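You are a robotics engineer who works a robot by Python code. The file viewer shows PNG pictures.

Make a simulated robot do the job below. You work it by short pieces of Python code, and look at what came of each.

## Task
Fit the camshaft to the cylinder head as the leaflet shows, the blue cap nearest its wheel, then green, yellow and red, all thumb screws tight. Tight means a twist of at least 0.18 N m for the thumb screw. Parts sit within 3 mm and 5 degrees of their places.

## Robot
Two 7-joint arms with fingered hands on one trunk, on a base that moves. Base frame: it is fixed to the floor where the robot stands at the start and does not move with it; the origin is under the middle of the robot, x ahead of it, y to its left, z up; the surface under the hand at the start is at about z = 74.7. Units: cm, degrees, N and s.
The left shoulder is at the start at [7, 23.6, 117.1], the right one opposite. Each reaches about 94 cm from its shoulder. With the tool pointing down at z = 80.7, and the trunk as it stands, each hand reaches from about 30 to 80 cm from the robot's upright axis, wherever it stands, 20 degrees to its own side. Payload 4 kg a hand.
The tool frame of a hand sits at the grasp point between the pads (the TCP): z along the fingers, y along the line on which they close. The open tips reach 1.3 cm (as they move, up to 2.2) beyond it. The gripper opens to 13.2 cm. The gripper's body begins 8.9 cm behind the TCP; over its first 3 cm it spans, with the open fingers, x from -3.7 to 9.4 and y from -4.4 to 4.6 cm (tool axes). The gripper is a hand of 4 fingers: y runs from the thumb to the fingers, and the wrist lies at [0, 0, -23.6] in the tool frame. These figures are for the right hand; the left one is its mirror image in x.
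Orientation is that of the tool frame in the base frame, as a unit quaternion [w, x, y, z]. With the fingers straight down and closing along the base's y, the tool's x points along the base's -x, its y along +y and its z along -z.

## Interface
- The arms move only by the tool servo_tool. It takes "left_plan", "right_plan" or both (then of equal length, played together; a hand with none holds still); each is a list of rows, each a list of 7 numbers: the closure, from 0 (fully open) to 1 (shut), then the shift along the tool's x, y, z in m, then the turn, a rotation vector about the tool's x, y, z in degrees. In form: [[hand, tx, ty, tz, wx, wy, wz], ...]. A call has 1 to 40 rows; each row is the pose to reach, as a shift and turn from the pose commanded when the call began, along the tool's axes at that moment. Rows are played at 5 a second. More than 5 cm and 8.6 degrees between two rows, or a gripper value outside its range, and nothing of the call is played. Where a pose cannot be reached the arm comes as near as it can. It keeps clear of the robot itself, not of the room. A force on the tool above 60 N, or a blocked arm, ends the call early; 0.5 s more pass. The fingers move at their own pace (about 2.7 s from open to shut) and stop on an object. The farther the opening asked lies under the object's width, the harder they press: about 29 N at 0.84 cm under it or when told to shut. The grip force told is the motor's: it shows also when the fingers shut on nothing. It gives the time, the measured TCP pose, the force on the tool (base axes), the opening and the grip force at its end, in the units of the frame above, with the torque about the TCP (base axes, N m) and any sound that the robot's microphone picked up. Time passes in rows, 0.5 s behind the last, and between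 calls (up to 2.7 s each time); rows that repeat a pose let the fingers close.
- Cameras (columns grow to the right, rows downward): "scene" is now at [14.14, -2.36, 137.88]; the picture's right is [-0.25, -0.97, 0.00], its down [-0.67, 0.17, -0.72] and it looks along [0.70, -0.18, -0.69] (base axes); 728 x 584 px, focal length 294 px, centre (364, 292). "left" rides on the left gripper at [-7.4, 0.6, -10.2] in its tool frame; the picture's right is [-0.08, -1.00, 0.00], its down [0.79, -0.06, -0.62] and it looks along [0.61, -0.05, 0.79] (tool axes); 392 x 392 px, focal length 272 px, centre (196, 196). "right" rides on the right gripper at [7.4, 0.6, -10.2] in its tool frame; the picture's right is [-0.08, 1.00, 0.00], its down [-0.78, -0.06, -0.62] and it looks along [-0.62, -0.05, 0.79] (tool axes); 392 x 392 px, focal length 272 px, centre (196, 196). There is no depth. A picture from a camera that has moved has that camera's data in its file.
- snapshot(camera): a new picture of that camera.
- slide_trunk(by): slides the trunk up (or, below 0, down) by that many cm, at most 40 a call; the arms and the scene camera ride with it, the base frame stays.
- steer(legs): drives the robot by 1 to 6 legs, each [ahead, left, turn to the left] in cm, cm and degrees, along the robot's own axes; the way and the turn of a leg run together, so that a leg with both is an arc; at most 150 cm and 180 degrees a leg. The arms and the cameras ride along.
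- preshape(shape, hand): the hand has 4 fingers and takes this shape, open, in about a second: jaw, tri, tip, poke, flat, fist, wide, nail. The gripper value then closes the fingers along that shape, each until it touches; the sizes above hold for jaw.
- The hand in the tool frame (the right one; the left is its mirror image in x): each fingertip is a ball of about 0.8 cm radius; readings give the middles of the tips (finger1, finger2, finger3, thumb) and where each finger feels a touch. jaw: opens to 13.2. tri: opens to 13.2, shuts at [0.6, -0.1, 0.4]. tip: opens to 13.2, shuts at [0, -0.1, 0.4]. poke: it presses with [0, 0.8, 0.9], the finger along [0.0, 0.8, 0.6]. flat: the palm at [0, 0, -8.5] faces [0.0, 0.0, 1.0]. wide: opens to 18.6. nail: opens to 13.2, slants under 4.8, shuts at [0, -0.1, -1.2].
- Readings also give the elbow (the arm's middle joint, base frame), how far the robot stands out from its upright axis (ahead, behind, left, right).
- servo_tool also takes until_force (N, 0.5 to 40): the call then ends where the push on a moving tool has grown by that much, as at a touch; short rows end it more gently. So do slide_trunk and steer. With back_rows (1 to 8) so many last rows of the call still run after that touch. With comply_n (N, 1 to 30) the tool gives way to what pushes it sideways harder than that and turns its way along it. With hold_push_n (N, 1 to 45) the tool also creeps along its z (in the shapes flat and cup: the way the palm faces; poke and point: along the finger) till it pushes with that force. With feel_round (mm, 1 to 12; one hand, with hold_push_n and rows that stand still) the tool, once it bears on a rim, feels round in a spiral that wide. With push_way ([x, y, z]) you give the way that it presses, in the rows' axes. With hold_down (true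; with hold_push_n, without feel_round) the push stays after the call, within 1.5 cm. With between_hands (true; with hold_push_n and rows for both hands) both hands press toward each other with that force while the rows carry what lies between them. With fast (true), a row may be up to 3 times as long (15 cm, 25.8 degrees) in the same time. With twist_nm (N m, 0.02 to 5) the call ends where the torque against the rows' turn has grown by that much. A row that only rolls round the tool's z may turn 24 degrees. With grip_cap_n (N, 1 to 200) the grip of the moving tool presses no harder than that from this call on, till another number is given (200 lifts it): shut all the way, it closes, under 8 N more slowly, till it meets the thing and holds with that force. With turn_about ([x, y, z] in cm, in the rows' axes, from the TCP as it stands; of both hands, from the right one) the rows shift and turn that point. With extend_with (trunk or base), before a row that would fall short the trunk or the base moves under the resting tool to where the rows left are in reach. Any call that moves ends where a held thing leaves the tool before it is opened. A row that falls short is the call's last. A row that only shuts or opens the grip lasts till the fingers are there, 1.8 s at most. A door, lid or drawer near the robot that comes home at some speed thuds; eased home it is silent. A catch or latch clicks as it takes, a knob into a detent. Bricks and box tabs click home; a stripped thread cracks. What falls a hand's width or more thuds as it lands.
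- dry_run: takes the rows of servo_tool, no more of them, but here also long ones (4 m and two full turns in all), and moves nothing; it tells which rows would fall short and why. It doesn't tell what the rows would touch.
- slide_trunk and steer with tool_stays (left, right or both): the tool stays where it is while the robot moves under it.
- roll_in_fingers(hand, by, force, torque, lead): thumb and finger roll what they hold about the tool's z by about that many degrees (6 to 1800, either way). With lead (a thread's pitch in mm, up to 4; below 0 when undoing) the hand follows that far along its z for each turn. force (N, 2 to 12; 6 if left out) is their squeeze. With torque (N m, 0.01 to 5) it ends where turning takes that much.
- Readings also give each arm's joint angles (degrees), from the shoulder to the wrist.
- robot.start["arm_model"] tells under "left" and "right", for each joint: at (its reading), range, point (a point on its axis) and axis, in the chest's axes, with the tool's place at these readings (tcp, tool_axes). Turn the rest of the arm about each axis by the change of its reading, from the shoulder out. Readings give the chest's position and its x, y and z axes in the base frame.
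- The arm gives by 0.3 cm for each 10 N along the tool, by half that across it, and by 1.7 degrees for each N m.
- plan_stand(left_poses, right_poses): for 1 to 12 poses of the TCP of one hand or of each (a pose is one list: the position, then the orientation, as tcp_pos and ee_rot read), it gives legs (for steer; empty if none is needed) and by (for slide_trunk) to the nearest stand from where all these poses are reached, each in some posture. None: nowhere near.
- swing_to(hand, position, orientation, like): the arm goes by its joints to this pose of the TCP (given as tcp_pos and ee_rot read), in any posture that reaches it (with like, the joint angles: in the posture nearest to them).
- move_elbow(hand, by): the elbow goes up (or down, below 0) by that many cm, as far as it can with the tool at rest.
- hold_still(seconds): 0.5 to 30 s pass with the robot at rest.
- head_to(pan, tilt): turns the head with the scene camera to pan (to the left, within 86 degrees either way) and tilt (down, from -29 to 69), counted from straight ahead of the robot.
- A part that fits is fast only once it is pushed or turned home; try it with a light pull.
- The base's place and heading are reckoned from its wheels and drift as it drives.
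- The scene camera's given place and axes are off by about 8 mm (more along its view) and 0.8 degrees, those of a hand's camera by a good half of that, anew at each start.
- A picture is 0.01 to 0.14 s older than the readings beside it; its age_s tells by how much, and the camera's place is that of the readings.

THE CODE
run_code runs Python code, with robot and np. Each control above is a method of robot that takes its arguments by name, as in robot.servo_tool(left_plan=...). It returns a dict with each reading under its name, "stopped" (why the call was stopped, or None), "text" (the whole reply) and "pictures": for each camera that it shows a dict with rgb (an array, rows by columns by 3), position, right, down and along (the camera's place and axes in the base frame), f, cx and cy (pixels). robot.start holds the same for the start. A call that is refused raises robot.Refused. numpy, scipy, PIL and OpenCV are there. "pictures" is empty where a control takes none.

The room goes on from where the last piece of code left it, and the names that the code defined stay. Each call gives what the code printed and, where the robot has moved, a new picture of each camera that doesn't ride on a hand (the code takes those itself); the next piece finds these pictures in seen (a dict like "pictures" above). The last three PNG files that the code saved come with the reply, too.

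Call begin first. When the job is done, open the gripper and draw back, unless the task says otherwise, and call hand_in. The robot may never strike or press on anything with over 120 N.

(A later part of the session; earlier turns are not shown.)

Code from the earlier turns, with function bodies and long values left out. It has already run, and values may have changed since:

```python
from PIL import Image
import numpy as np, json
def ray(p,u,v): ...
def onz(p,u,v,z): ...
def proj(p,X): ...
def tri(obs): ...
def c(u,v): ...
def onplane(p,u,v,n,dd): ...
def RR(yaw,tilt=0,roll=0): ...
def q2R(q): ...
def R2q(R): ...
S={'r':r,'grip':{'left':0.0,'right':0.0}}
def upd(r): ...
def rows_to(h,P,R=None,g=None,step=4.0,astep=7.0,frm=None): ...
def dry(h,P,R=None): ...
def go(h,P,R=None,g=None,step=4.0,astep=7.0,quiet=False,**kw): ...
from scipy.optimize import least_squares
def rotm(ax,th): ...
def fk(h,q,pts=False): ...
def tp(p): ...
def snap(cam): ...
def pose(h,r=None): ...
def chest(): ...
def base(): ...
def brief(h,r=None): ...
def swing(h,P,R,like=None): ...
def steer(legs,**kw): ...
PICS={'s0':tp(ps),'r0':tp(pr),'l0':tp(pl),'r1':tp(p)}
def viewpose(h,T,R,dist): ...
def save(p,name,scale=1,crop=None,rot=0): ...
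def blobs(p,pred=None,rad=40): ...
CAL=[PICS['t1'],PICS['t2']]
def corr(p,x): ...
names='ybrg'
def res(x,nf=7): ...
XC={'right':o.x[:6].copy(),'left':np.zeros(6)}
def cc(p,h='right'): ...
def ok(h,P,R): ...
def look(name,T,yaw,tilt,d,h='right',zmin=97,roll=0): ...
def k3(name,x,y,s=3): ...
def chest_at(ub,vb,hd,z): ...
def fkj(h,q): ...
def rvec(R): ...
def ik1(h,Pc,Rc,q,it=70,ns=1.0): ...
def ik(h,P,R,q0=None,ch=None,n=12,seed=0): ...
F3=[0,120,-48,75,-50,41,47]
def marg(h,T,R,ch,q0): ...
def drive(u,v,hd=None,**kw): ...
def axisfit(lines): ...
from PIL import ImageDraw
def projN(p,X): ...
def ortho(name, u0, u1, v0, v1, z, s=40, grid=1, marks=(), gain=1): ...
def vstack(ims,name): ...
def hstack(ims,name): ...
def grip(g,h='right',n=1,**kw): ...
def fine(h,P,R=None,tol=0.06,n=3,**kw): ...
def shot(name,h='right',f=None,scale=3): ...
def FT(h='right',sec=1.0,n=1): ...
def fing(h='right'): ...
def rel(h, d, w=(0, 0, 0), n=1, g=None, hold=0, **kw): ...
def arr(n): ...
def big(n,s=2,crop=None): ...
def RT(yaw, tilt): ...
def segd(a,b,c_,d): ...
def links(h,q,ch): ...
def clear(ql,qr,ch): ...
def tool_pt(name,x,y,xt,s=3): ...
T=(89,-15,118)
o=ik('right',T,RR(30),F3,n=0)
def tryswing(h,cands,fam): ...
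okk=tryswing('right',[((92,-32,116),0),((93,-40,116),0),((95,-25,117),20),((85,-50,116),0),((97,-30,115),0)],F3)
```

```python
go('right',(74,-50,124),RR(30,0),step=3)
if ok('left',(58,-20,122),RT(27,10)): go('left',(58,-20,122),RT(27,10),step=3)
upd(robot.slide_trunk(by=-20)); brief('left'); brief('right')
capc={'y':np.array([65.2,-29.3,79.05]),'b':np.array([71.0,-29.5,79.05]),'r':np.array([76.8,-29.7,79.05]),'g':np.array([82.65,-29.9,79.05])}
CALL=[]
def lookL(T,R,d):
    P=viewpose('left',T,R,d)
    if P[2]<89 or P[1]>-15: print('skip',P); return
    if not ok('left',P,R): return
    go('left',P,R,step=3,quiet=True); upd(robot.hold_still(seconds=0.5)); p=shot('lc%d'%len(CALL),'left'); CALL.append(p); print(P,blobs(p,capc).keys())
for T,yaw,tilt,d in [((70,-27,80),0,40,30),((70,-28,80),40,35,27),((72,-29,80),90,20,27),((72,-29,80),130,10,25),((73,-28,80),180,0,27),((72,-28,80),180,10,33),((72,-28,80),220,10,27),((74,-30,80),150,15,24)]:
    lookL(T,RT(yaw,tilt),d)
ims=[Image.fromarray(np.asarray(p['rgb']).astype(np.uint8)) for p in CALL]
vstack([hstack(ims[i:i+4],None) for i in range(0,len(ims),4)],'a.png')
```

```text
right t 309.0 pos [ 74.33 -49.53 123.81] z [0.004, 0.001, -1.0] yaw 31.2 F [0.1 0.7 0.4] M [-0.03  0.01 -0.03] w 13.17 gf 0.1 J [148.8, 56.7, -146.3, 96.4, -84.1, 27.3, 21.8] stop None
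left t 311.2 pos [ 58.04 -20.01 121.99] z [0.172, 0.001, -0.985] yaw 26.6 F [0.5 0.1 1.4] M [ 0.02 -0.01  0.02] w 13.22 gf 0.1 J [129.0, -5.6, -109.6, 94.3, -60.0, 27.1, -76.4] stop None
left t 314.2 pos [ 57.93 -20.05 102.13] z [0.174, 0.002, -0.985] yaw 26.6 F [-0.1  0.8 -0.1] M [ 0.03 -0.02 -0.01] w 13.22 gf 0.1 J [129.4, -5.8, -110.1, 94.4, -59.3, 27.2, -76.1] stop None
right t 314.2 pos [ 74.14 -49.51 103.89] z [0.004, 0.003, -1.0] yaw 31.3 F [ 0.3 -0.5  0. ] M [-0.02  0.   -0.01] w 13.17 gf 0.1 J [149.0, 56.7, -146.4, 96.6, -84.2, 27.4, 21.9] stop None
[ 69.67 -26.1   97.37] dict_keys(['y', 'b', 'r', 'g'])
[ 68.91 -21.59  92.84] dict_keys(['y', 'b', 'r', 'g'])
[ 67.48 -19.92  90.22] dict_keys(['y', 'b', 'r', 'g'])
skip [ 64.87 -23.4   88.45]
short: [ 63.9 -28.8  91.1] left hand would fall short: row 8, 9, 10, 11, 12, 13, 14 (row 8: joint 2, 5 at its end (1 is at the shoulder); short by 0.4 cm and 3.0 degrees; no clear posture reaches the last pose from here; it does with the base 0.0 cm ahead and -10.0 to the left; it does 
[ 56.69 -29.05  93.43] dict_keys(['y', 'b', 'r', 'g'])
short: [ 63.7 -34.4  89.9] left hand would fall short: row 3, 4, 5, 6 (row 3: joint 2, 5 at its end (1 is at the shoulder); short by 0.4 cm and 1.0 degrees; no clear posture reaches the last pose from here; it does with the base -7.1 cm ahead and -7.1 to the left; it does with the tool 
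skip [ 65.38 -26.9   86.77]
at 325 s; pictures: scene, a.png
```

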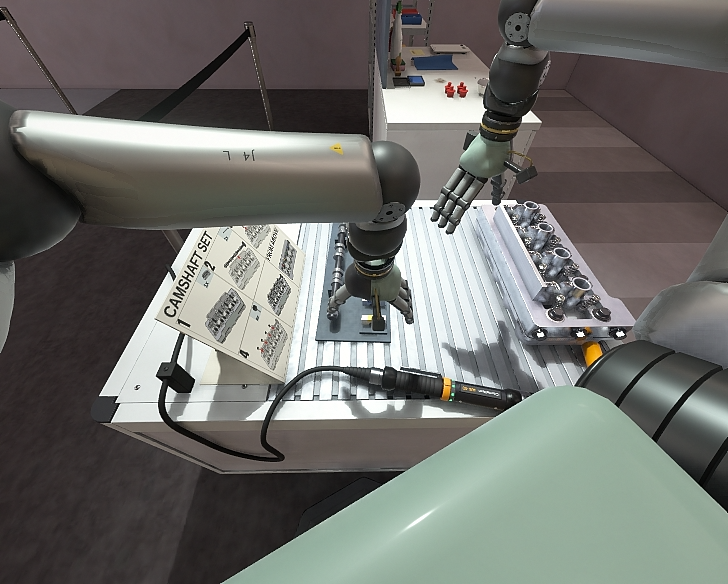

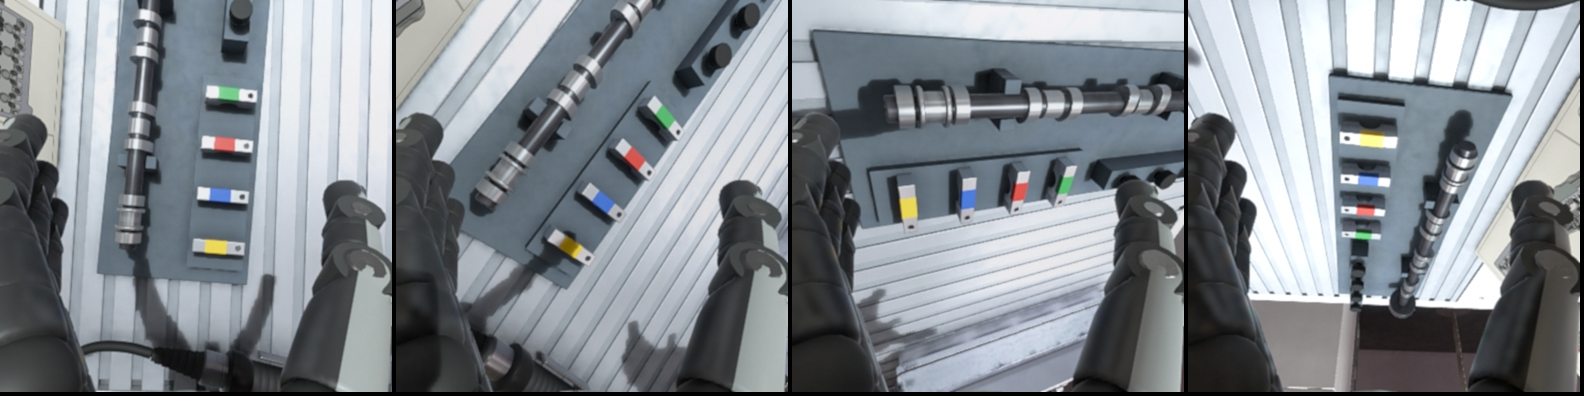

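```python
for T,yaw,tilt,d in [((70,-26,80),140,10,28),((70,-25,80),100,15,29),((68,-26,80),60,20,30),((66,-24,80),0,25,25),((68,-22,80),-30,25,27)]:
    lookL(T,RT(yaw,tilt),d)
go('left',(52,-14,108),RT(10,15),step=3)
CAL2=[]
for i,(T,yaw,tilt,d) in enumerate([((76,-29,80),60,0,27),((78,-29,80),90,-5,27),((80,-27,80),30,0,25),((80,-26,80),0,-5,27),((80,-26,80),-35,0,27)]):
    p=look('d%d'%i,T,yaw,tilt,d,zmin=88)
    if p: CAL2.append(p)
def bundle(sets):
    # sets: list of lists of pictures that share one base position
    obs=[]
    for si,(ps_,pred) in enumerate(sets):
        for p in ps_:
            for n,b in blobs(p,pred).items(): obs.append((si,p,n,b[0]))
    def res(x):
        XC_={'right':x[:6],'left':x[6:12]}; out=[]; cache={}
        for si,p,n,uv in obs:
            if id(p) not in cache: cache[id(p)]=corr(p,XC_[p.get('hand','right')])
            k=12+si*4; c0=x[k:k+2]; a=np.radians(x[k+2]); i=names.index(n)
            X=np.r_[c0+x[-2]*i*np.array([np.cos(a),np.sin(a)]),x[-1]]
            out.append(proj(cache[id(p)],X)-uv)
        return np.r_[np.concatenate(out),x[:12]/np.array([.5,.5,.5,.6,.6,.6]*2)*0.8,[x[15+4*i] for i in range(len(sets))]]
    x0=np.r_[XC['right'],XC['left'],np.concatenate([np.r_[pred['y'][:2],-2,0] for _,pred in sets]),5.83,79.05]
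    o=least_squares(res,x0,loss='soft_l1'); rr=o.fun[:2*len(obs)]
    print(o.x, 'rms',np.sqrt((rr**2).mean())); print(np.sqrt(np.diag(np.linalg.inv(o.jac.T@o.jac)))*0.8)
    return o
cap0={'y':np.array([64.55,-30,79.]),'b':np.array([70.3,-30.1,79.]),'r':np.array([76,-30.2,79.]),'g':np.array([81.7,-30.3,79.])}
o=bundle([(CAL,cap0),(CALL+CAL2,capc)])
```

```text
[ 60.11 -20.38  90.37] dict_keys(['y', 'b', 'r', 'g'])
[ 64.17 -15.    91.61] dict_keys(['y', 'b', 'r', 'g'])
[ 67.77 -16.1   94.3 ] dict_keys(['y', 'b', 'r', 'g'])
[ 69.08 -23.35  91.99] dict_keys(['y', 'b', 'r', 'g'])
[ 70.76 -25.89  93.58] dict_keys(['y', 'b', 'r', 'g'])
left t 339.2 pos [ 51.99 -13.68 107.99] z [0.26, -0.003, -0.966] yaw 9.8 F [-0.2  1.   0.2] M [0.02 0.01 0.  ] w 13.22 gf 0.0 J [129.8, 12.2, -98.0, 111.9, -70.5, 21.4, -92.8] stop None
d0 [ 70.89 -36.73  90.89]
d1 [ 77.02 -37.18  91.91]
d2 [ 72.94 -30.53  89.24]
d3 [ 71.66 -25.2   91.88]
d4 [ 72.89 -20.3   90.93]
[ -0.45  -0.15  -0.34   0.07   0.01   1.02   0.09  -0.11  -0.57   0.1   -0.12   0.14  64.42 -29.94  -2.19   0.    64.38 -29.69  -1.65  -0.     5.95
  78.87] rms 1.3279010320716866
[0.1  0.11 0.12 0.21 0.21 0.22 0.15 0.14 0.13 0.23 0.27 0.23 0.04 0.04 0.25 0.8  0.05 0.04 0.22 0.8  0.02 0.07]
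at 351 s; pictures: scene
```

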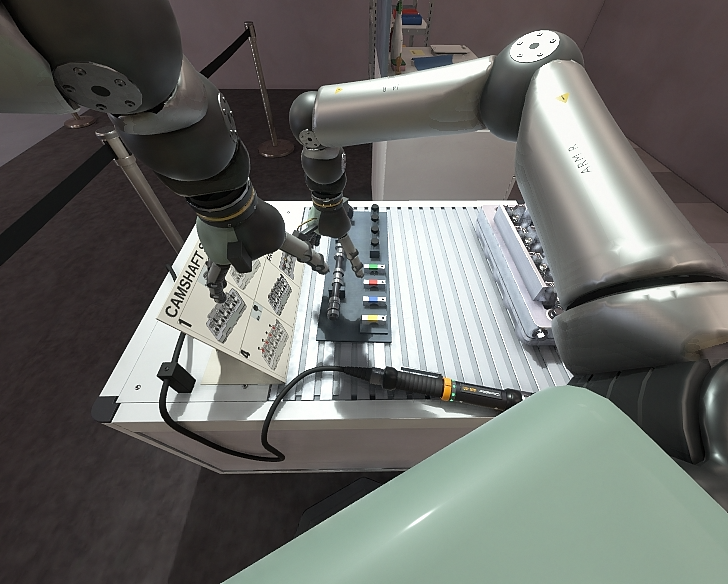

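```python
def bundle(sets,pitch=None):
    obs=[];pics=[]
    for si,(ps_,pred) in enumerate(sets):
        for p in ps_:
            pics.append(p)
            for n,b in blobs(p,pred).items(): obs.append((si,len(pics)-1,n,b[0]))
    n0=12+4*len(sets)+2+3
    def res(x):
        XC_={'right':x[:6],'left':x[6:12]}; out=[]; lat=x[n0:].reshape(-1,3); cs=[]
        for p,l in zip(pics,lat):
            h=p.get('hand','right'); q=corr(p,XC_[h]); q['position']=q['position']+l+(x[n0-3:n0] if h=='left' else 0); cs.append(q)
        for si,pi,n,uv in obs:
            k=12+si*4; c0=x[k:k+2]; a=np.radians(x[k+2]); i=names.index(n)
            X=np.r_[c0+x[n0-5]*i*np.array([np.cos(a),np.sin(a)]),x[n0-4]]
            out.append((proj(cs[pi],X)-uv)/0.4)
        return np.r_[np.concatenate(out),x[:12]/np.array([.3,.3,.45,.5,.5,.5]*2),[x[15+4*i] for i in range(len(sets))],x[n0-3:n0]/0.15,lat.ravel()/0.09,(x[n0-5]-(pitch or 6))*(100 if pitch else 0.1)]
    x0=np.r_[XC['right'],XC['left'],np.concatenate([np.r_[pred['y'][:2],-2,0] for _,pred in sets]),5.9,79.0,0,0,0,np.zeros(3*len(pics))]
    o=least_squares(res,x0,loss='soft_l1',max_nfev=30); rr=o.fun[:2*len(obs)]*0.4
    print(o.x[:n0], 'rms',np.sqrt((rr**2).mean()),'lat',o.x[n0:].reshape(-1,3).std(0)); print(np.sqrt(np.diag(np.linalg.inv(o.jac.T@o.jac)))[:n0])
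    return o
o=bundle([(CAL,cap0),(CALL+CAL2,capc)])
o6=bundle([(CAL,cap0),(CALL+CAL2,capc)],6.0)
```

```text
[ -0.41  -0.19  -0.42  -0.01  -0.06   0.94   0.05  -0.09  -0.57   0.17  -0.08   0.25  64.4  -29.94  -2.17   0.    64.36 -29.69  -1.72  -0.     5.97
  78.87   0.    -0.     0.03] rms 1.0647750567712122 lat [0.05 0.04 0.08]
[0.11 0.12 0.23 0.16 0.22 0.27 0.13 0.13 0.25 0.17 0.24 0.29 0.07 0.06 0.31 1.   0.11 0.09 0.31 1.   0.04 0.17 0.1  0.07 0.14]
[ -0.41  -0.19  -0.56  -0.01  -0.06   0.95   0.05  -0.08  -0.7    0.17  -0.08   0.25  64.35 -29.94  -2.17  -0.    64.29 -29.71  -1.72   0.     6.
  78.85  -0.04   0.01   0.03] rms 1.060342035359298 lat [0.05 0.05 0.07]
[0.11 0.12 0.15 0.16 0.22 0.27 0.13 0.13 0.17 0.17 0.24 0.29 0.04 0.06 0.31 1.   0.06 0.09 0.31 1.   0.01 0.17 0.09 0.07 0.14]
at 351 s; pictures: none, as the robot has not moved
```

```python
XC={'right':o.x[:6].copy(),'left':o.x[6:12].copy()}
def overlay(name,polys=(),spheres=(),pts=(),s=3,crop=None,flip=True,gain=1,tool=False):
    p0=PICS[name]; p=cc(p0,p0.get('hand','right'))
    a=np.asarray(p0['rgb']).astype(np.uint8)
    if gain!=1: a=(255*(a/255.)**(1/gain)).astype(np.uint8)
    im=Image.fromarray(a).resize((a.shape[1]*s,a.shape[0]*s),Image.BICUBIC); d=ImageDraw.Draw(im)
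    P,R=p0.get('pose',(None,None))
    T=(lambda X:P+R@np.array(X,float)) if tool else (lambda X:np.array(X,float))
    for poly in polys: d.line([tuple(proj(p,T(X))*s) for X in poly],fill=(0,255,0),width=1)
    for X,r_ in spheres:
        X=T(X); v=X-p['position']; D=np.linalg.norm(v); v/=D; e1=np.cross(v,[0.3,0.5,0.8]); e1/=np.linalg.norm(e1); e2=np.cross(v,e1)
        rr=r_*D/np.sqrt(D*D-r_*r_)
        d.line([tuple(proj(p,X+rr*(e1*np.cos(t)+e2*np.sin(t)))*s) for t in np.linspace(0,2*np.pi,40)],fill=(255,0,0))
    for X in pts:
        x,y=proj(p,T(X))*s; d.line([(x-5,y),(x+5,y)],fill=(255,0,255)); d.line([(x,y-5),(x,y+5)],fill=(255,0,255))
    if flip: im=im.rotate(180)
    if crop: im=im.crop([c_*s for c_ in crop])
    return im
tips=[((2.3,7.4,.5),.8),((0,7.4,.5),.8),((-2.3,7.4,.5),.8),((0,-7.6,.4),.8)]
tipsL=[((-x[0][0],x[0][1],x[0][2]),.8) for x in tips]
vstack([overlay('d3',spheres=tips,tool=True,crop=(0,140,392,300),gain=1.5,s=4),overlay('lc0',spheres=tipsL,tool=True,flip=False,crop=(0,100,392,240),gain=1.5,s=4)],'a.png')
vstack([ortho('d1',62,100,-24,-16,79.4,40),ortho('d3',62,100,-24,-16,79.4,40),ortho('lc0',62,100,-24,-16,79.4,40),ortho('lc2',62,100,-24,-16,79.4,40)],'b.png')
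```

```text
at 351 s; pictures: a.png, b.png
```

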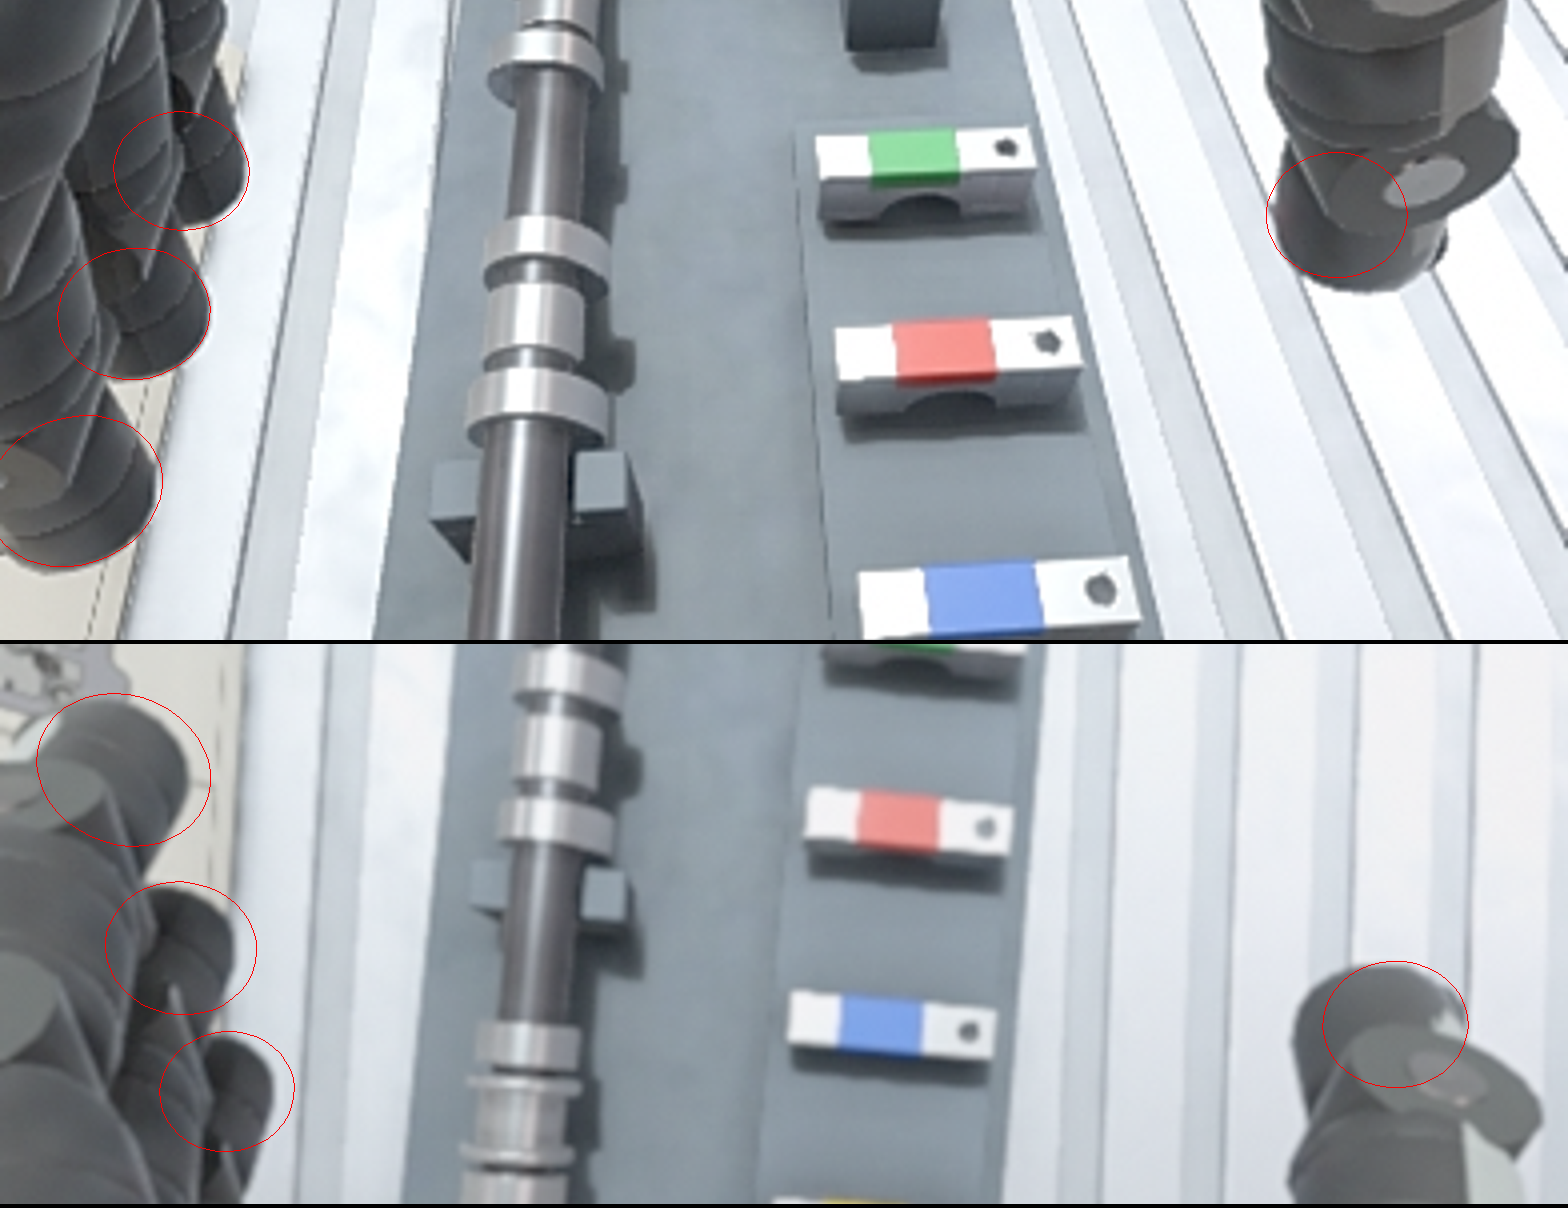

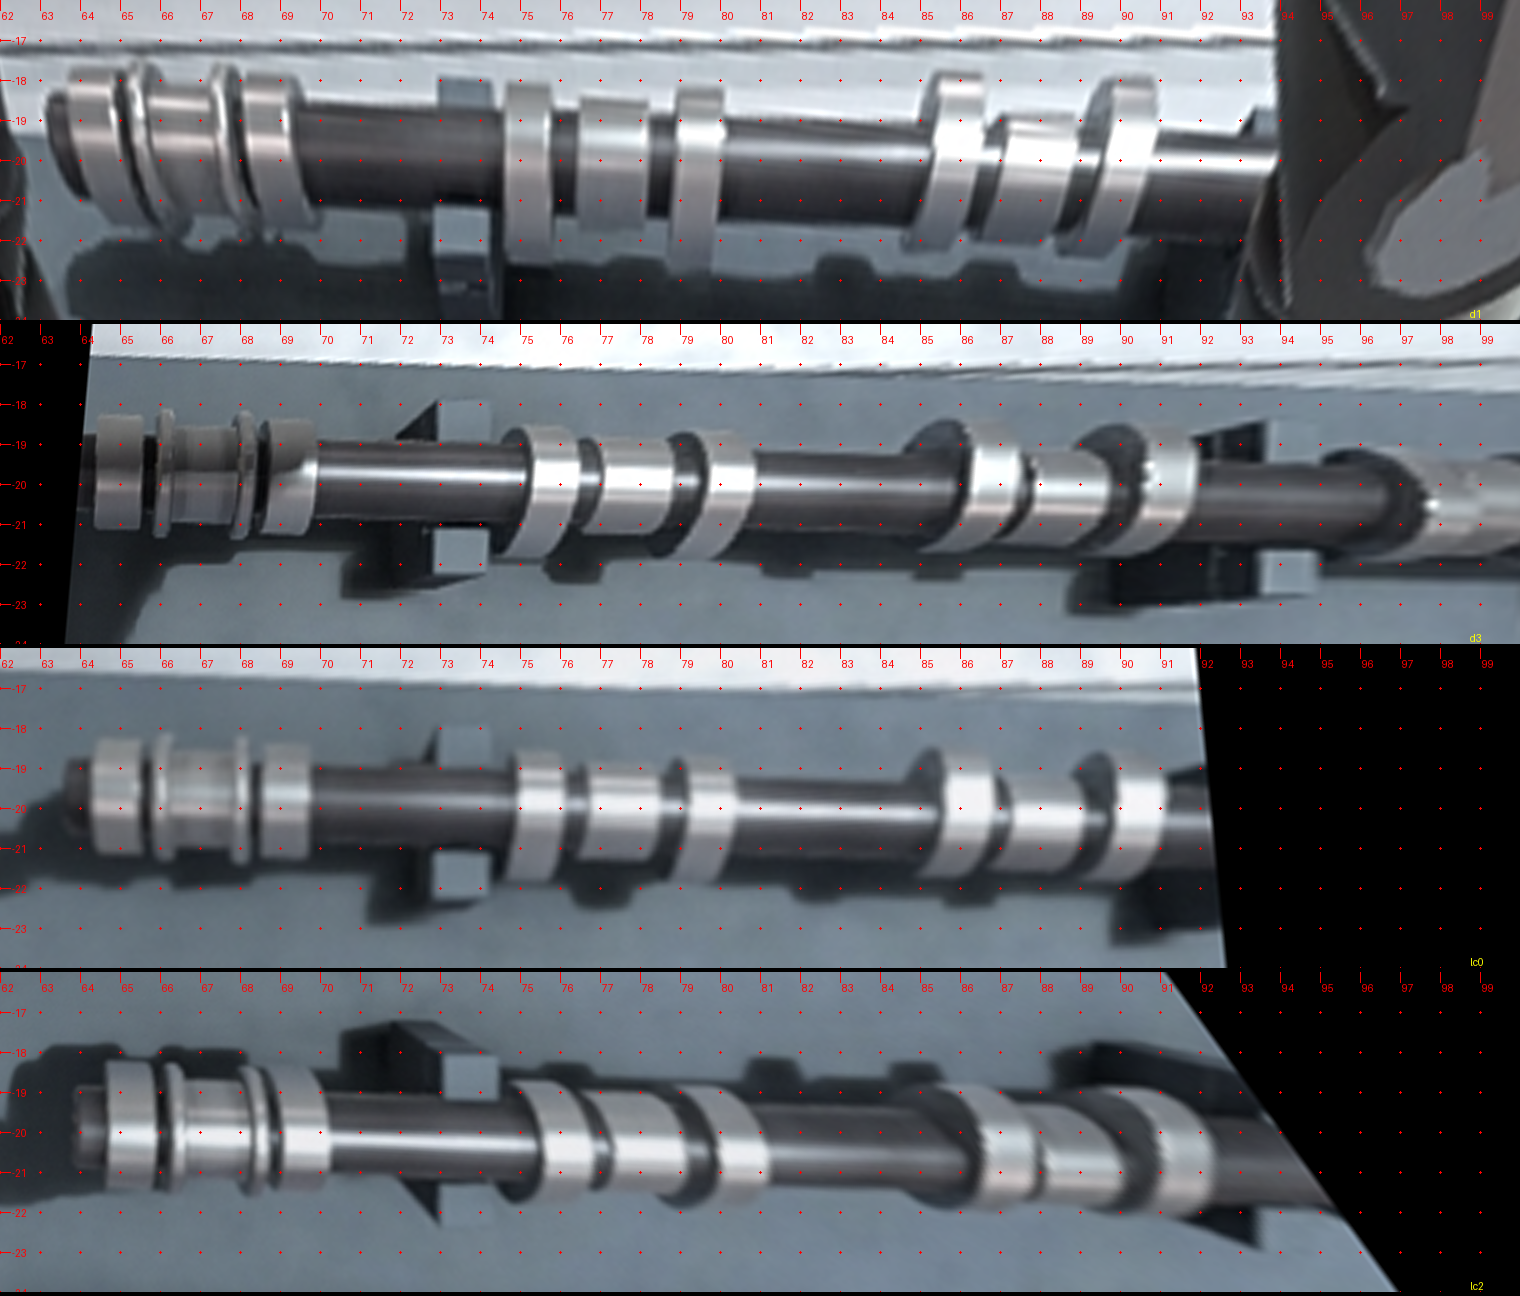

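```python
# add fingertip constraint for the left camera
p0=PICS['lc0']; P,R=p0['pose']; tipw=[P+R@np.array(t[0]) for t in tipsL[:3]]
tgt=[proj(cc(p0,'left'),X)+[-5.2,-0.3] for X in tipw]
capw={n:np.r_[o.x[16:18]+o.x[20]*i*np.array([np.cos(np.radians(o.x[18])),np.sin(np.radians(o.x[18]))]),o.x[21]] for i,n in enumerate(names)}
ob=[(p,n,b[0]) for p in CALL for n,b in blobs(p,capc).items()]
def res(x):
    return np.r_[np.concatenate([(proj(corr(p,x[:6]),capw[n]+x[6:])-uv)/1.0 for p,n,uv in ob]),np.concatenate([(proj(corr(p0,x[:6]),X)-t)/0.5 for X,t in zip(tipw,tgt)]),x[6:]/0.1]
ol=least_squares(res,np.r_[XC['left'],0,0,0],loss='soft_l1'); print(ol.x,np.sqrt((ol.fun**2).mean())); XC['left']=ol.x[:6].copy()
go('right',(78,-30,102),RR(10,5),step=3)
go('left',(56,-16,108),RT(0,15),step=3)
t0=S['r']['time']
drive(9.3,-56); print(S['r']['time']-t0, S['r']['text'][:200]); t0=S['r']['time']
shot('base3','left'); save(PICS['base3'],'a.png',2)
```

```text
[ 0.46 -0.09 -0.49  0.25 -0.78 -0.04  0.04 -0.02 -0.12] 0.7852345773723488
right t 353.3 pos [ 77.97 -30.01 102.01] z [0.088, 0.013, -0.996] yaw 9.8 F [-0.3 -0.4  1.3] M [-0.    0.03 -0.04] w 13.17 gf 0.0 J [128.2, 35.4, -129.7, 85.8, -74.4, 26.6, 61.6] stop None
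left t 354.1 pos [ 55.89 -16.24 108.01] z [0.257, 0.006, -0.966] yaw -0.0 F [ 0.3 -0.3  0.4] M [ 0.03 -0.02  0.01] w 13.22 gf 0.1 J [130.0, 4.8, -100.4, 102.1, -69.4, 22.7, -105.6] stop None
base [  9.93 -56.21  26.8 ] stop None
2.3999999999999773 time: 356.5
left_tcp_pos: [64.6, -27.85, 107.83]
left_ee_rot: [0.131, -0.12, 0.984, 0.018]
left_wrist_force: [0.6, -0.7, -0.2]
left_moment: [0.01, 0.04, 0.01]
left_gripper_width: 13.22
left_grasp_forc
at 357 s; pictures: scene, a.png
```

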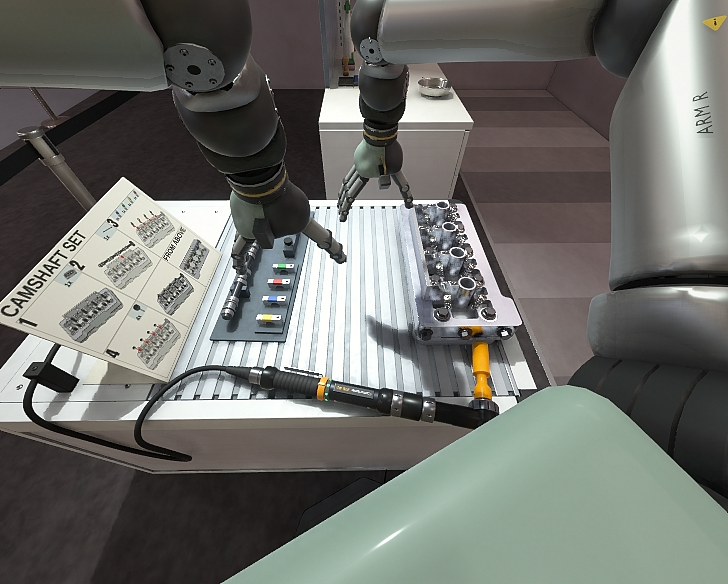

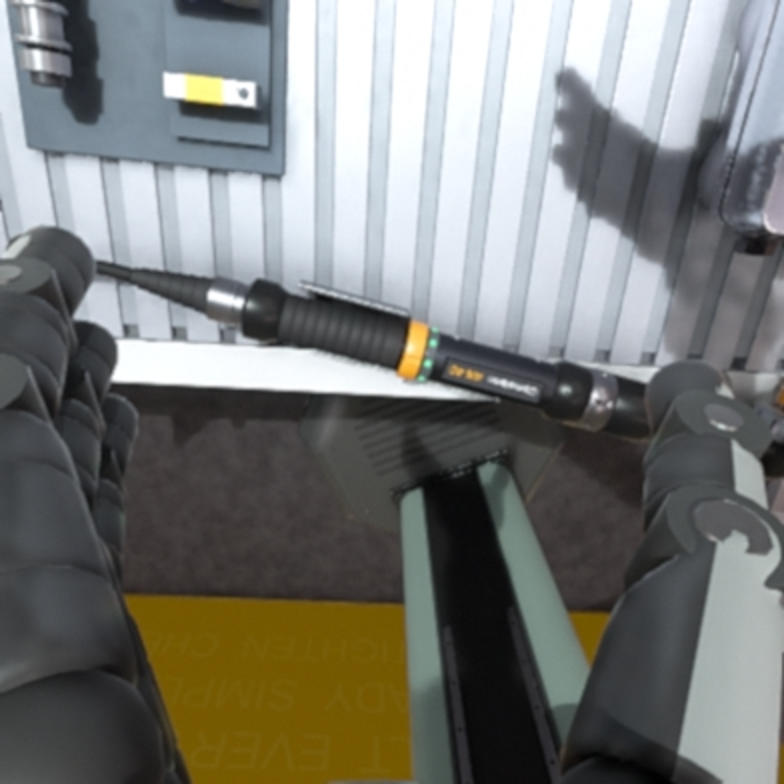

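```python
t0=S['r']['time']
drive(9.2,-82,until_force=15); print(S['r']['time']-t0); brief('right'); brief('left')
go('left',(50,-58,108),RT(0,15),step=3)
p=look('e1',(90,-73,89),0,-5,26,zmin=96)
if p: save(p,'a.png',3,rot=180)
p=look('e2',(84,-73,89),90,-10,26,zmin=96)
if p: save(p,'b.png',3,rot=180)
p=look('e3',(72,-73,89),90,-10,24,zmin=96)
p=look('e4',(72,-73,89),0,-5,24,zmin=96)
p=look('e5',(80,-73,89),-60,0,26,zmin=96)
if p: save(p,'c.png',3,rot=180)
```

```text
base [  8.6 -82.8  26.7] stop None
5.899999999999977
right t 362.4 pos [ 76.69 -82.68 102.13] z [0.087, 0.013, -0.996] yaw 9.7 F [ 0.3 -0.6 -0.4] M [ 0.03 -0.02  0.02] w 13.17 gf 0.1 J [128.2, 35.4, -129.6, 86.0, -74.4, 26.6, 61.8] stop None
left t 362.4 pos [ 54.65 -69.07 107.97] z [0.262, 0.003, -0.965] yaw -0.2 F [ 0.5 -0.1  0.5] M [-0.   -0.02  0.01] w 13.22 gf 0.0 J [129.9, 4.9, -100.4, 102.3, -69.3, 22.5, -105.4] stop None
left t 364.0 pos [ 50.03 -57.99 107.95] z [0.262, 0.001, -0.965] yaw -0.2 F [-0.2 -0.1 -0.3] M [-0.03 -0.    0.  ] w 13.22 gf 0.1 J [130.6, 23.9, -102.7, 115.4, -70.9, 21.0, -112.4] stop None
short: [ 82.3 -72.3  99.9] right hand would fall short: row 3 (row 3: joint 3 at its end (1 is at the shoulder); short by 1.6 cm and 2.0 degrees; another posture of the arm reaches the last pose; with extend_with the robot looks for a place from which the rows are in reach)
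right finger
short: [ 83.3 -79.7 100.6] right hand would fall short: row 12 (row 12: joint 3, 5 at its end (1 is at the shoulder); short by 0.5 cm and 3.0 degrees; another posture of the arm reaches the last pose; with extend_with the robot looks for a place from which the rows are in reach)
right f
e3 [ 71.4  -78.87  98.66]
e4 [ 65.4  -72.61  98.3 ]
e5 [ 76.33 -64.8   99.35]
at 375 s; pictures: scene, c.png
```

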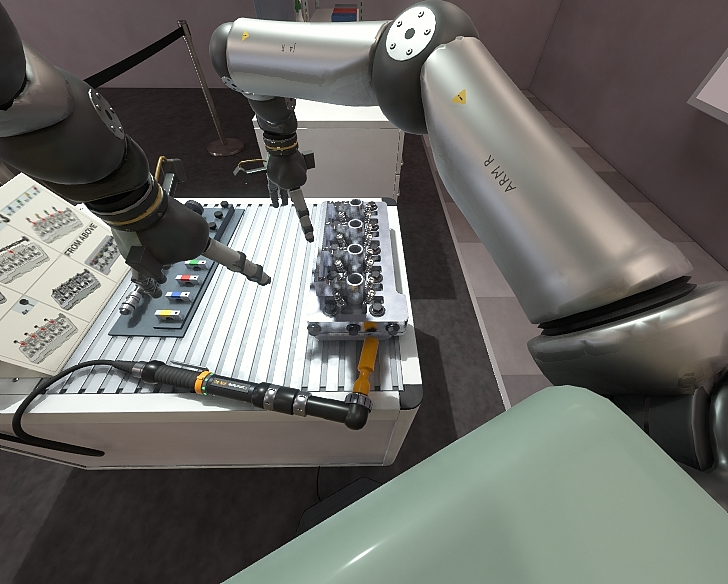

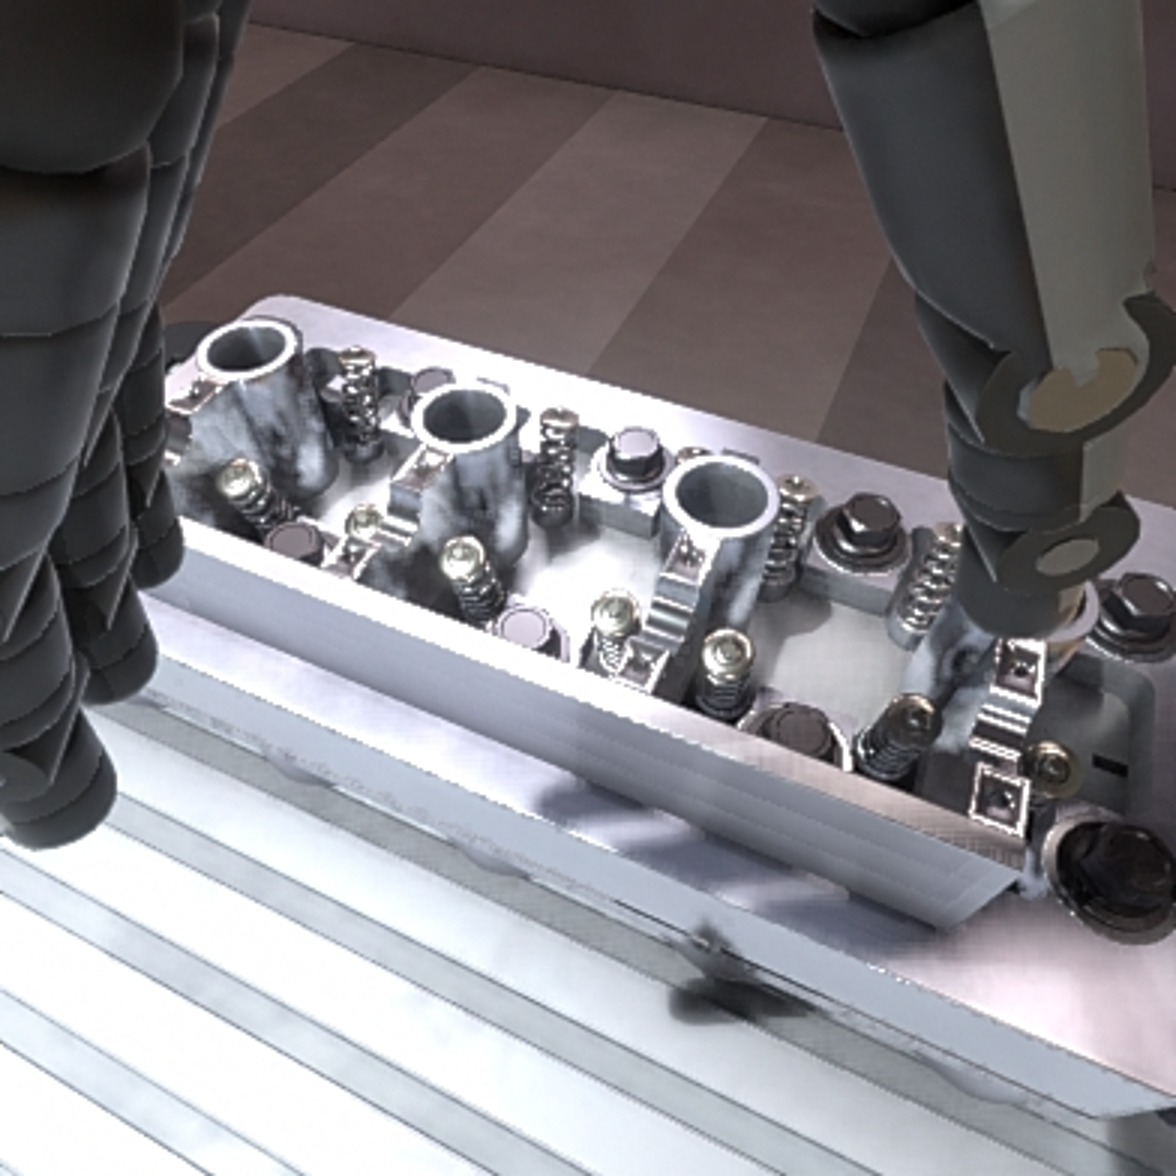

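```python
p=look('e1',(94,-73,89),0,10,24,zmin=95)
p=look('e2',(88,-73,89),45,5,23,zmin=95)
vstack([ortho(n,62,104,-81,-67,89.1,36) for n in ('e3','e4','e5') if n in PICS],'a.png')
vstack([ortho(n,62,104,-81,-67,89.1,36) for n in ('e1','e2') if n in PICS],'b.png')
```

```text
e1 [ 85.16 -72.51  96.29]
e2 [ 82.24 -78.08  96.18]
at 380 s; pictures: scene, a.png, b.png
```

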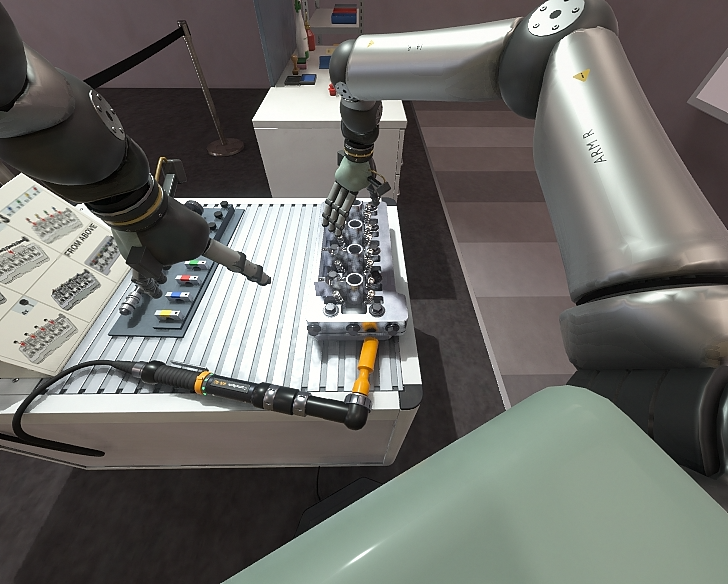

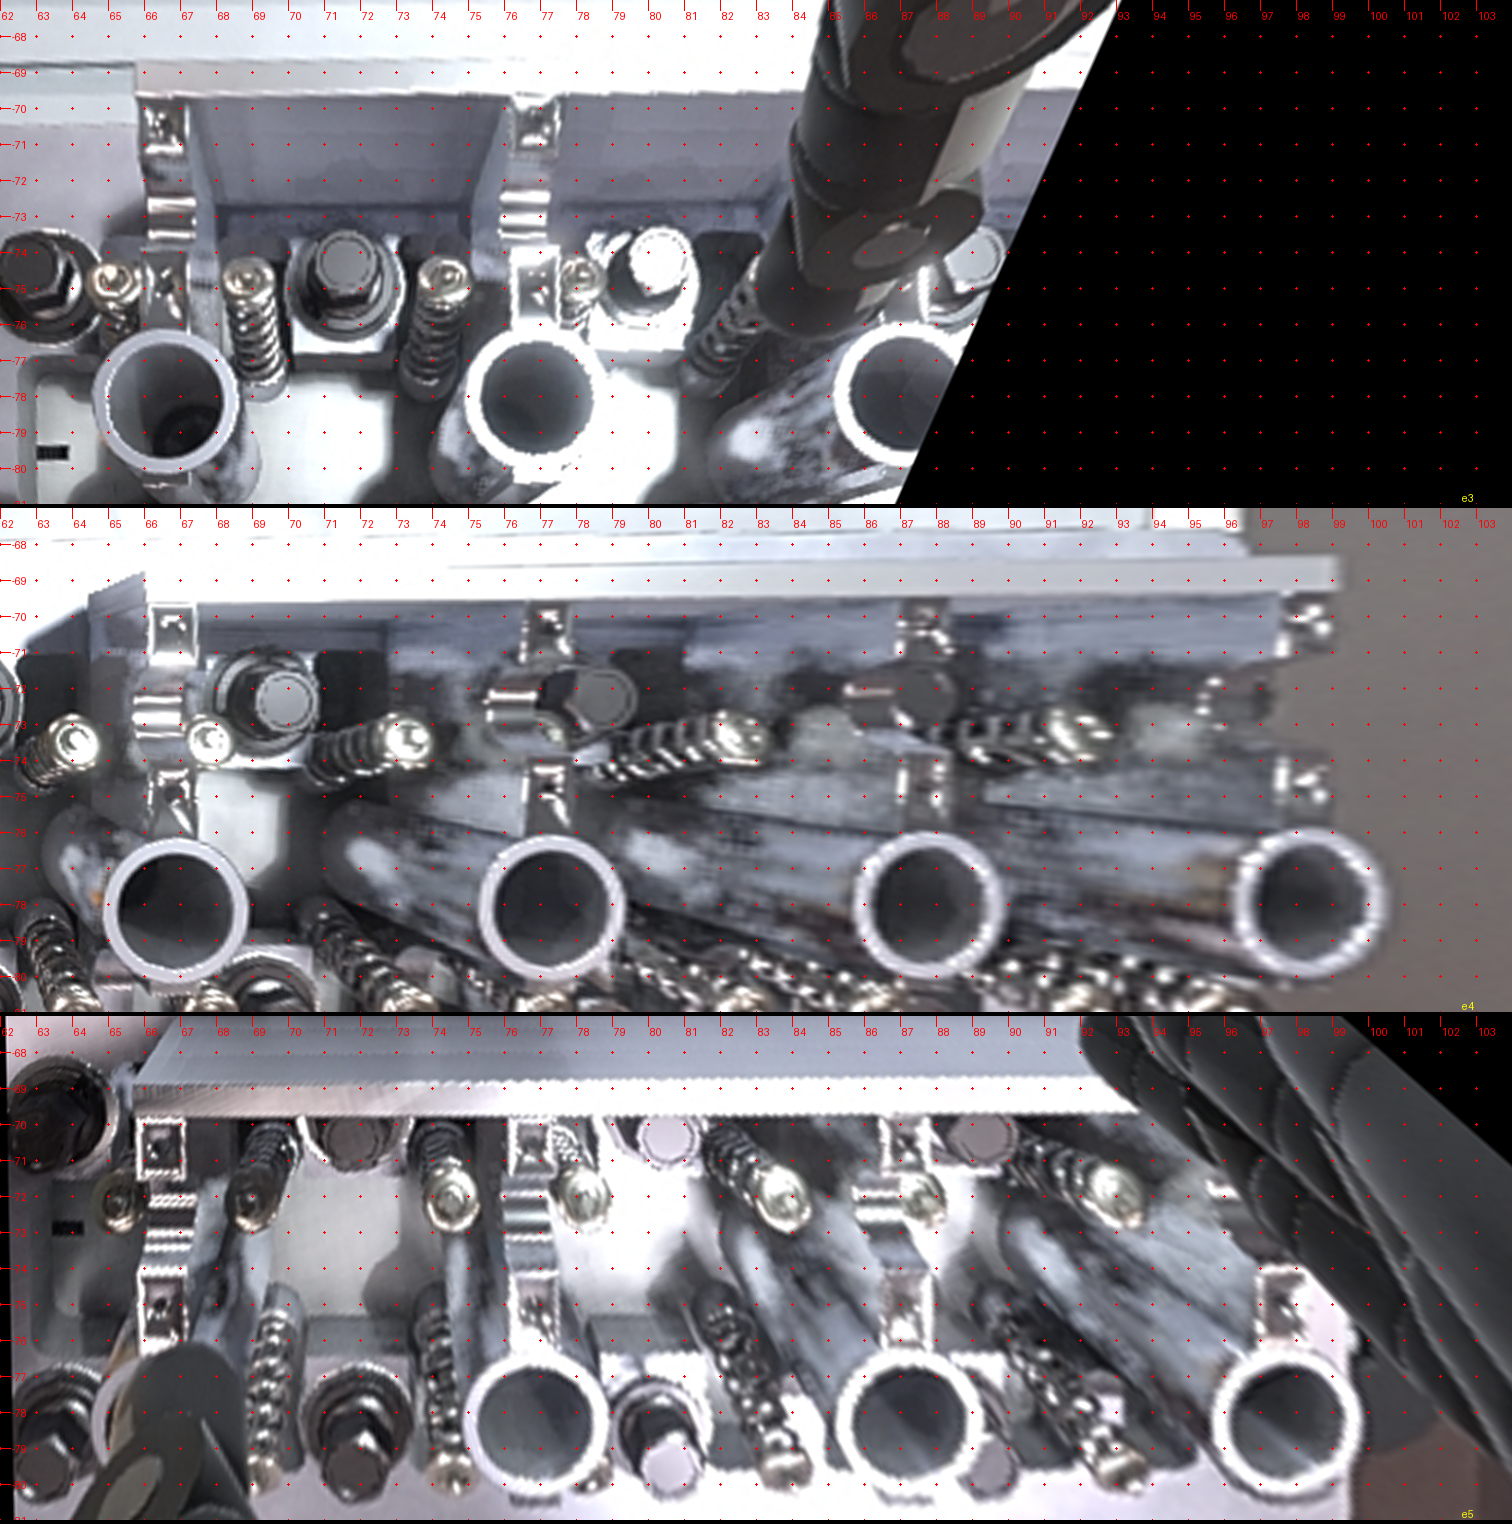

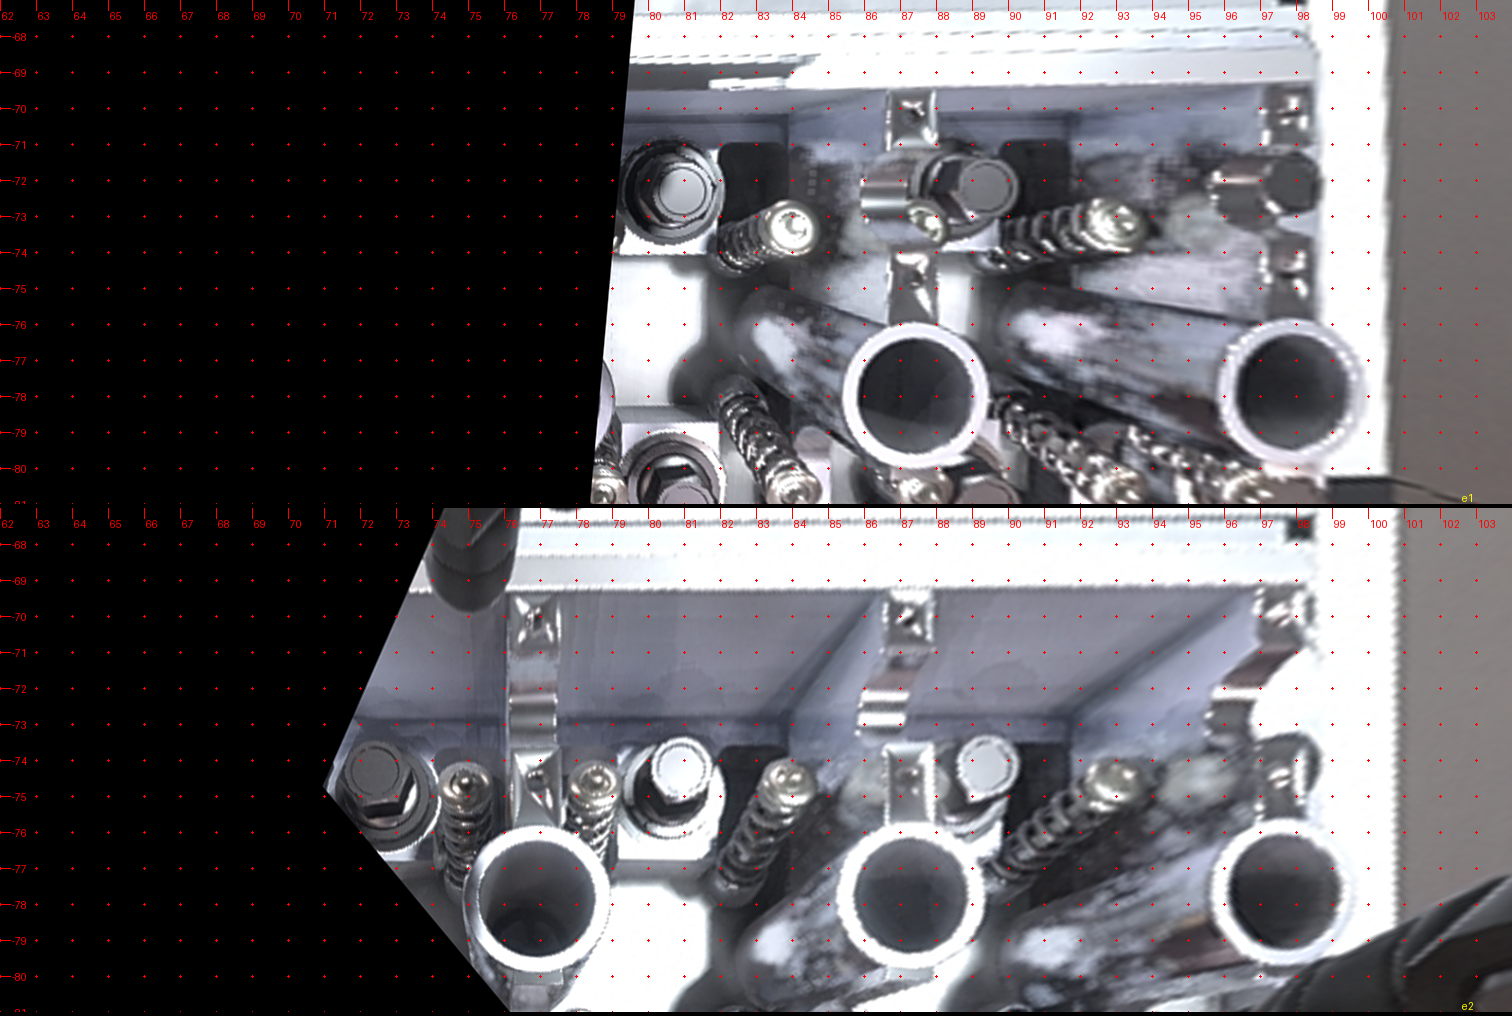

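```python
from scipy.ndimage import map_coordinates,gaussian_filter
from scipy.optimize import minimize
def camof(name):
    p=PICS[name]; return cc(p,p.get('hand','right'))
def gray(name):
    p=PICS[name]
    if 'gray' not in p: p['gray']=gaussian_filter(np.asarray(p['rgb']).astype(float).mean(2),0.4)
    return p['gray']
def samp(name,X,cam=None):
    a,b=projN(cam or camof(name),X); return map_coordinates(gray(name),[b-.5,a-.5],order=1,cval=np.nan)
def ringfit(name,c0,z,r=1.62,search=0.8,sign=1,d=0.1):
    cam=camof(name); th=np.linspace(0,2*np.pi,72,endpoint=False); E=np.c_[np.cos(th),np.sin(th),0*th]
    def sc(x):
        C=np.array([x[0],x[1],z]); rr=x[2] if len(x)>2 else r
        g=sign*(samp(name,C+E*(rr+d),cam)-samp(name,C+E*(rr-d),cam))
        return -np.nansum(np.tanh(np.nan_to_num(g)/80))/72
    gs=np.arange(-search,search+.01,0.1)
    best=min(((sc([c0[0]+a,c0[1]+b]),c0[0]+a,c0[1]+b) for a in gs for b in gs))
    o=minimize(sc,[best[1],best[2],r],method='Nelder-Mead',options={'xatol':0.003,'fatol':1e-4,'initial_simplex':np.array([best[1],best[2],r])+np.vstack([np.zeros(3),np.eye(3)*0.05])})
    return o.x,-o.fun
HP=10.36
def tubes(names_,h0,z=89.25,minq=0.5,verbose=True,search=0.8):
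    out=[]
    for nm in names_:
        for i in range(4):
            c0=np.array(h0[:2])+HP*i*np.array([np.cos(np.radians(h0[2])),np.sin(np.radians(h0[2]))])+[0,-5.5]
            uv=proj(camof(nm),np.r_[c0,z])
            if not(15<uv[0]<377 and 15<uv[1]<377): continue
            x,q=ringfit(nm,c0,z,search=search)
            if verbose: print(nm,i,x,round(q,2))
            if q>minq: out.append((nm,i,proj(camof(nm),np.r_[x[:2],z])))
    return out
ob=tubes(['e1','e2','e3','e4','e5'],(66.6,-72.55,0.3))
def res(x):
    a=np.radians(x[2]); lat=dict(zip(['e1','e2','e3','e4','e5'],x[5:].reshape(-1,3)))
    return np.r_[np.concatenate([(proj(camof(nm),np.r_[x[:2]+x[4]*i*np.array([np.cos(a),np.sin(a)]),x[3]]+lat[nm])-uv)/0.4 for nm,i,uv in ob]),x[5:]/0.1]
oh=least_squares(res,np.r_[66.6,-78,0,89.2,10.35,np.zeros(15)],loss='soft_l1'); print(oh.x,oh.fun[:-15]*0.4)
```

```text
e1 2 [ 87.3  -77.95   1.59] 0.96
e1 3 [ 97.68 -77.84   1.58] 0.87
e2 1 [ 76.94 -77.9    1.58] 0.93
e2 2 [ 87.21 -77.82   1.57] 0.94
e2 3 [ 97.48 -77.72   1.58] 0.92
e3 0 [ 66.66 -78.19   1.58] 0.89
e3 1 [ 76.86 -78.1    1.55] 0.93
e4 0 [ 66.81 -78.15   1.59] 0.94
e4 1 [ 77.17 -78.07   1.59] 0.91
e4 2 [ 87.56 -78.     1.58] 0.81
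e4 3 [ 98.04 -77.91   1.58] 0.69
e5 0 [ 67.18 -77.62   1.66] 0.32
e5 1 [ 76.84 -78.18   1.58] 0.9
e5 2 [ 87.15 -78.14   1.57] 0.9
e5 3 [ 97.54 -78.12   1.58] 0.87
[ 66.67 -78.08   0.46  89.42  10.22   0.04   0.04   0.04   0.04   0.06  -0.08  -0.02  -0.11  -0.15   0.01   0.01   0.13  -0.08  -0.03   0.03] [ 0.08 -0.02 -0.2  -0.06  0.06 -0.09  0.01  0.11 -0.14  0.01  0.16  0.06 -0.18  0.07 -0.11  0.04  0.05  0.08  0.13 -0.01 -0.05 -0.41 -0.01  0.26
  0.2  -0.   -0.04 -0.42]
at 380 s; pictures: none, as the robot has not moved
```

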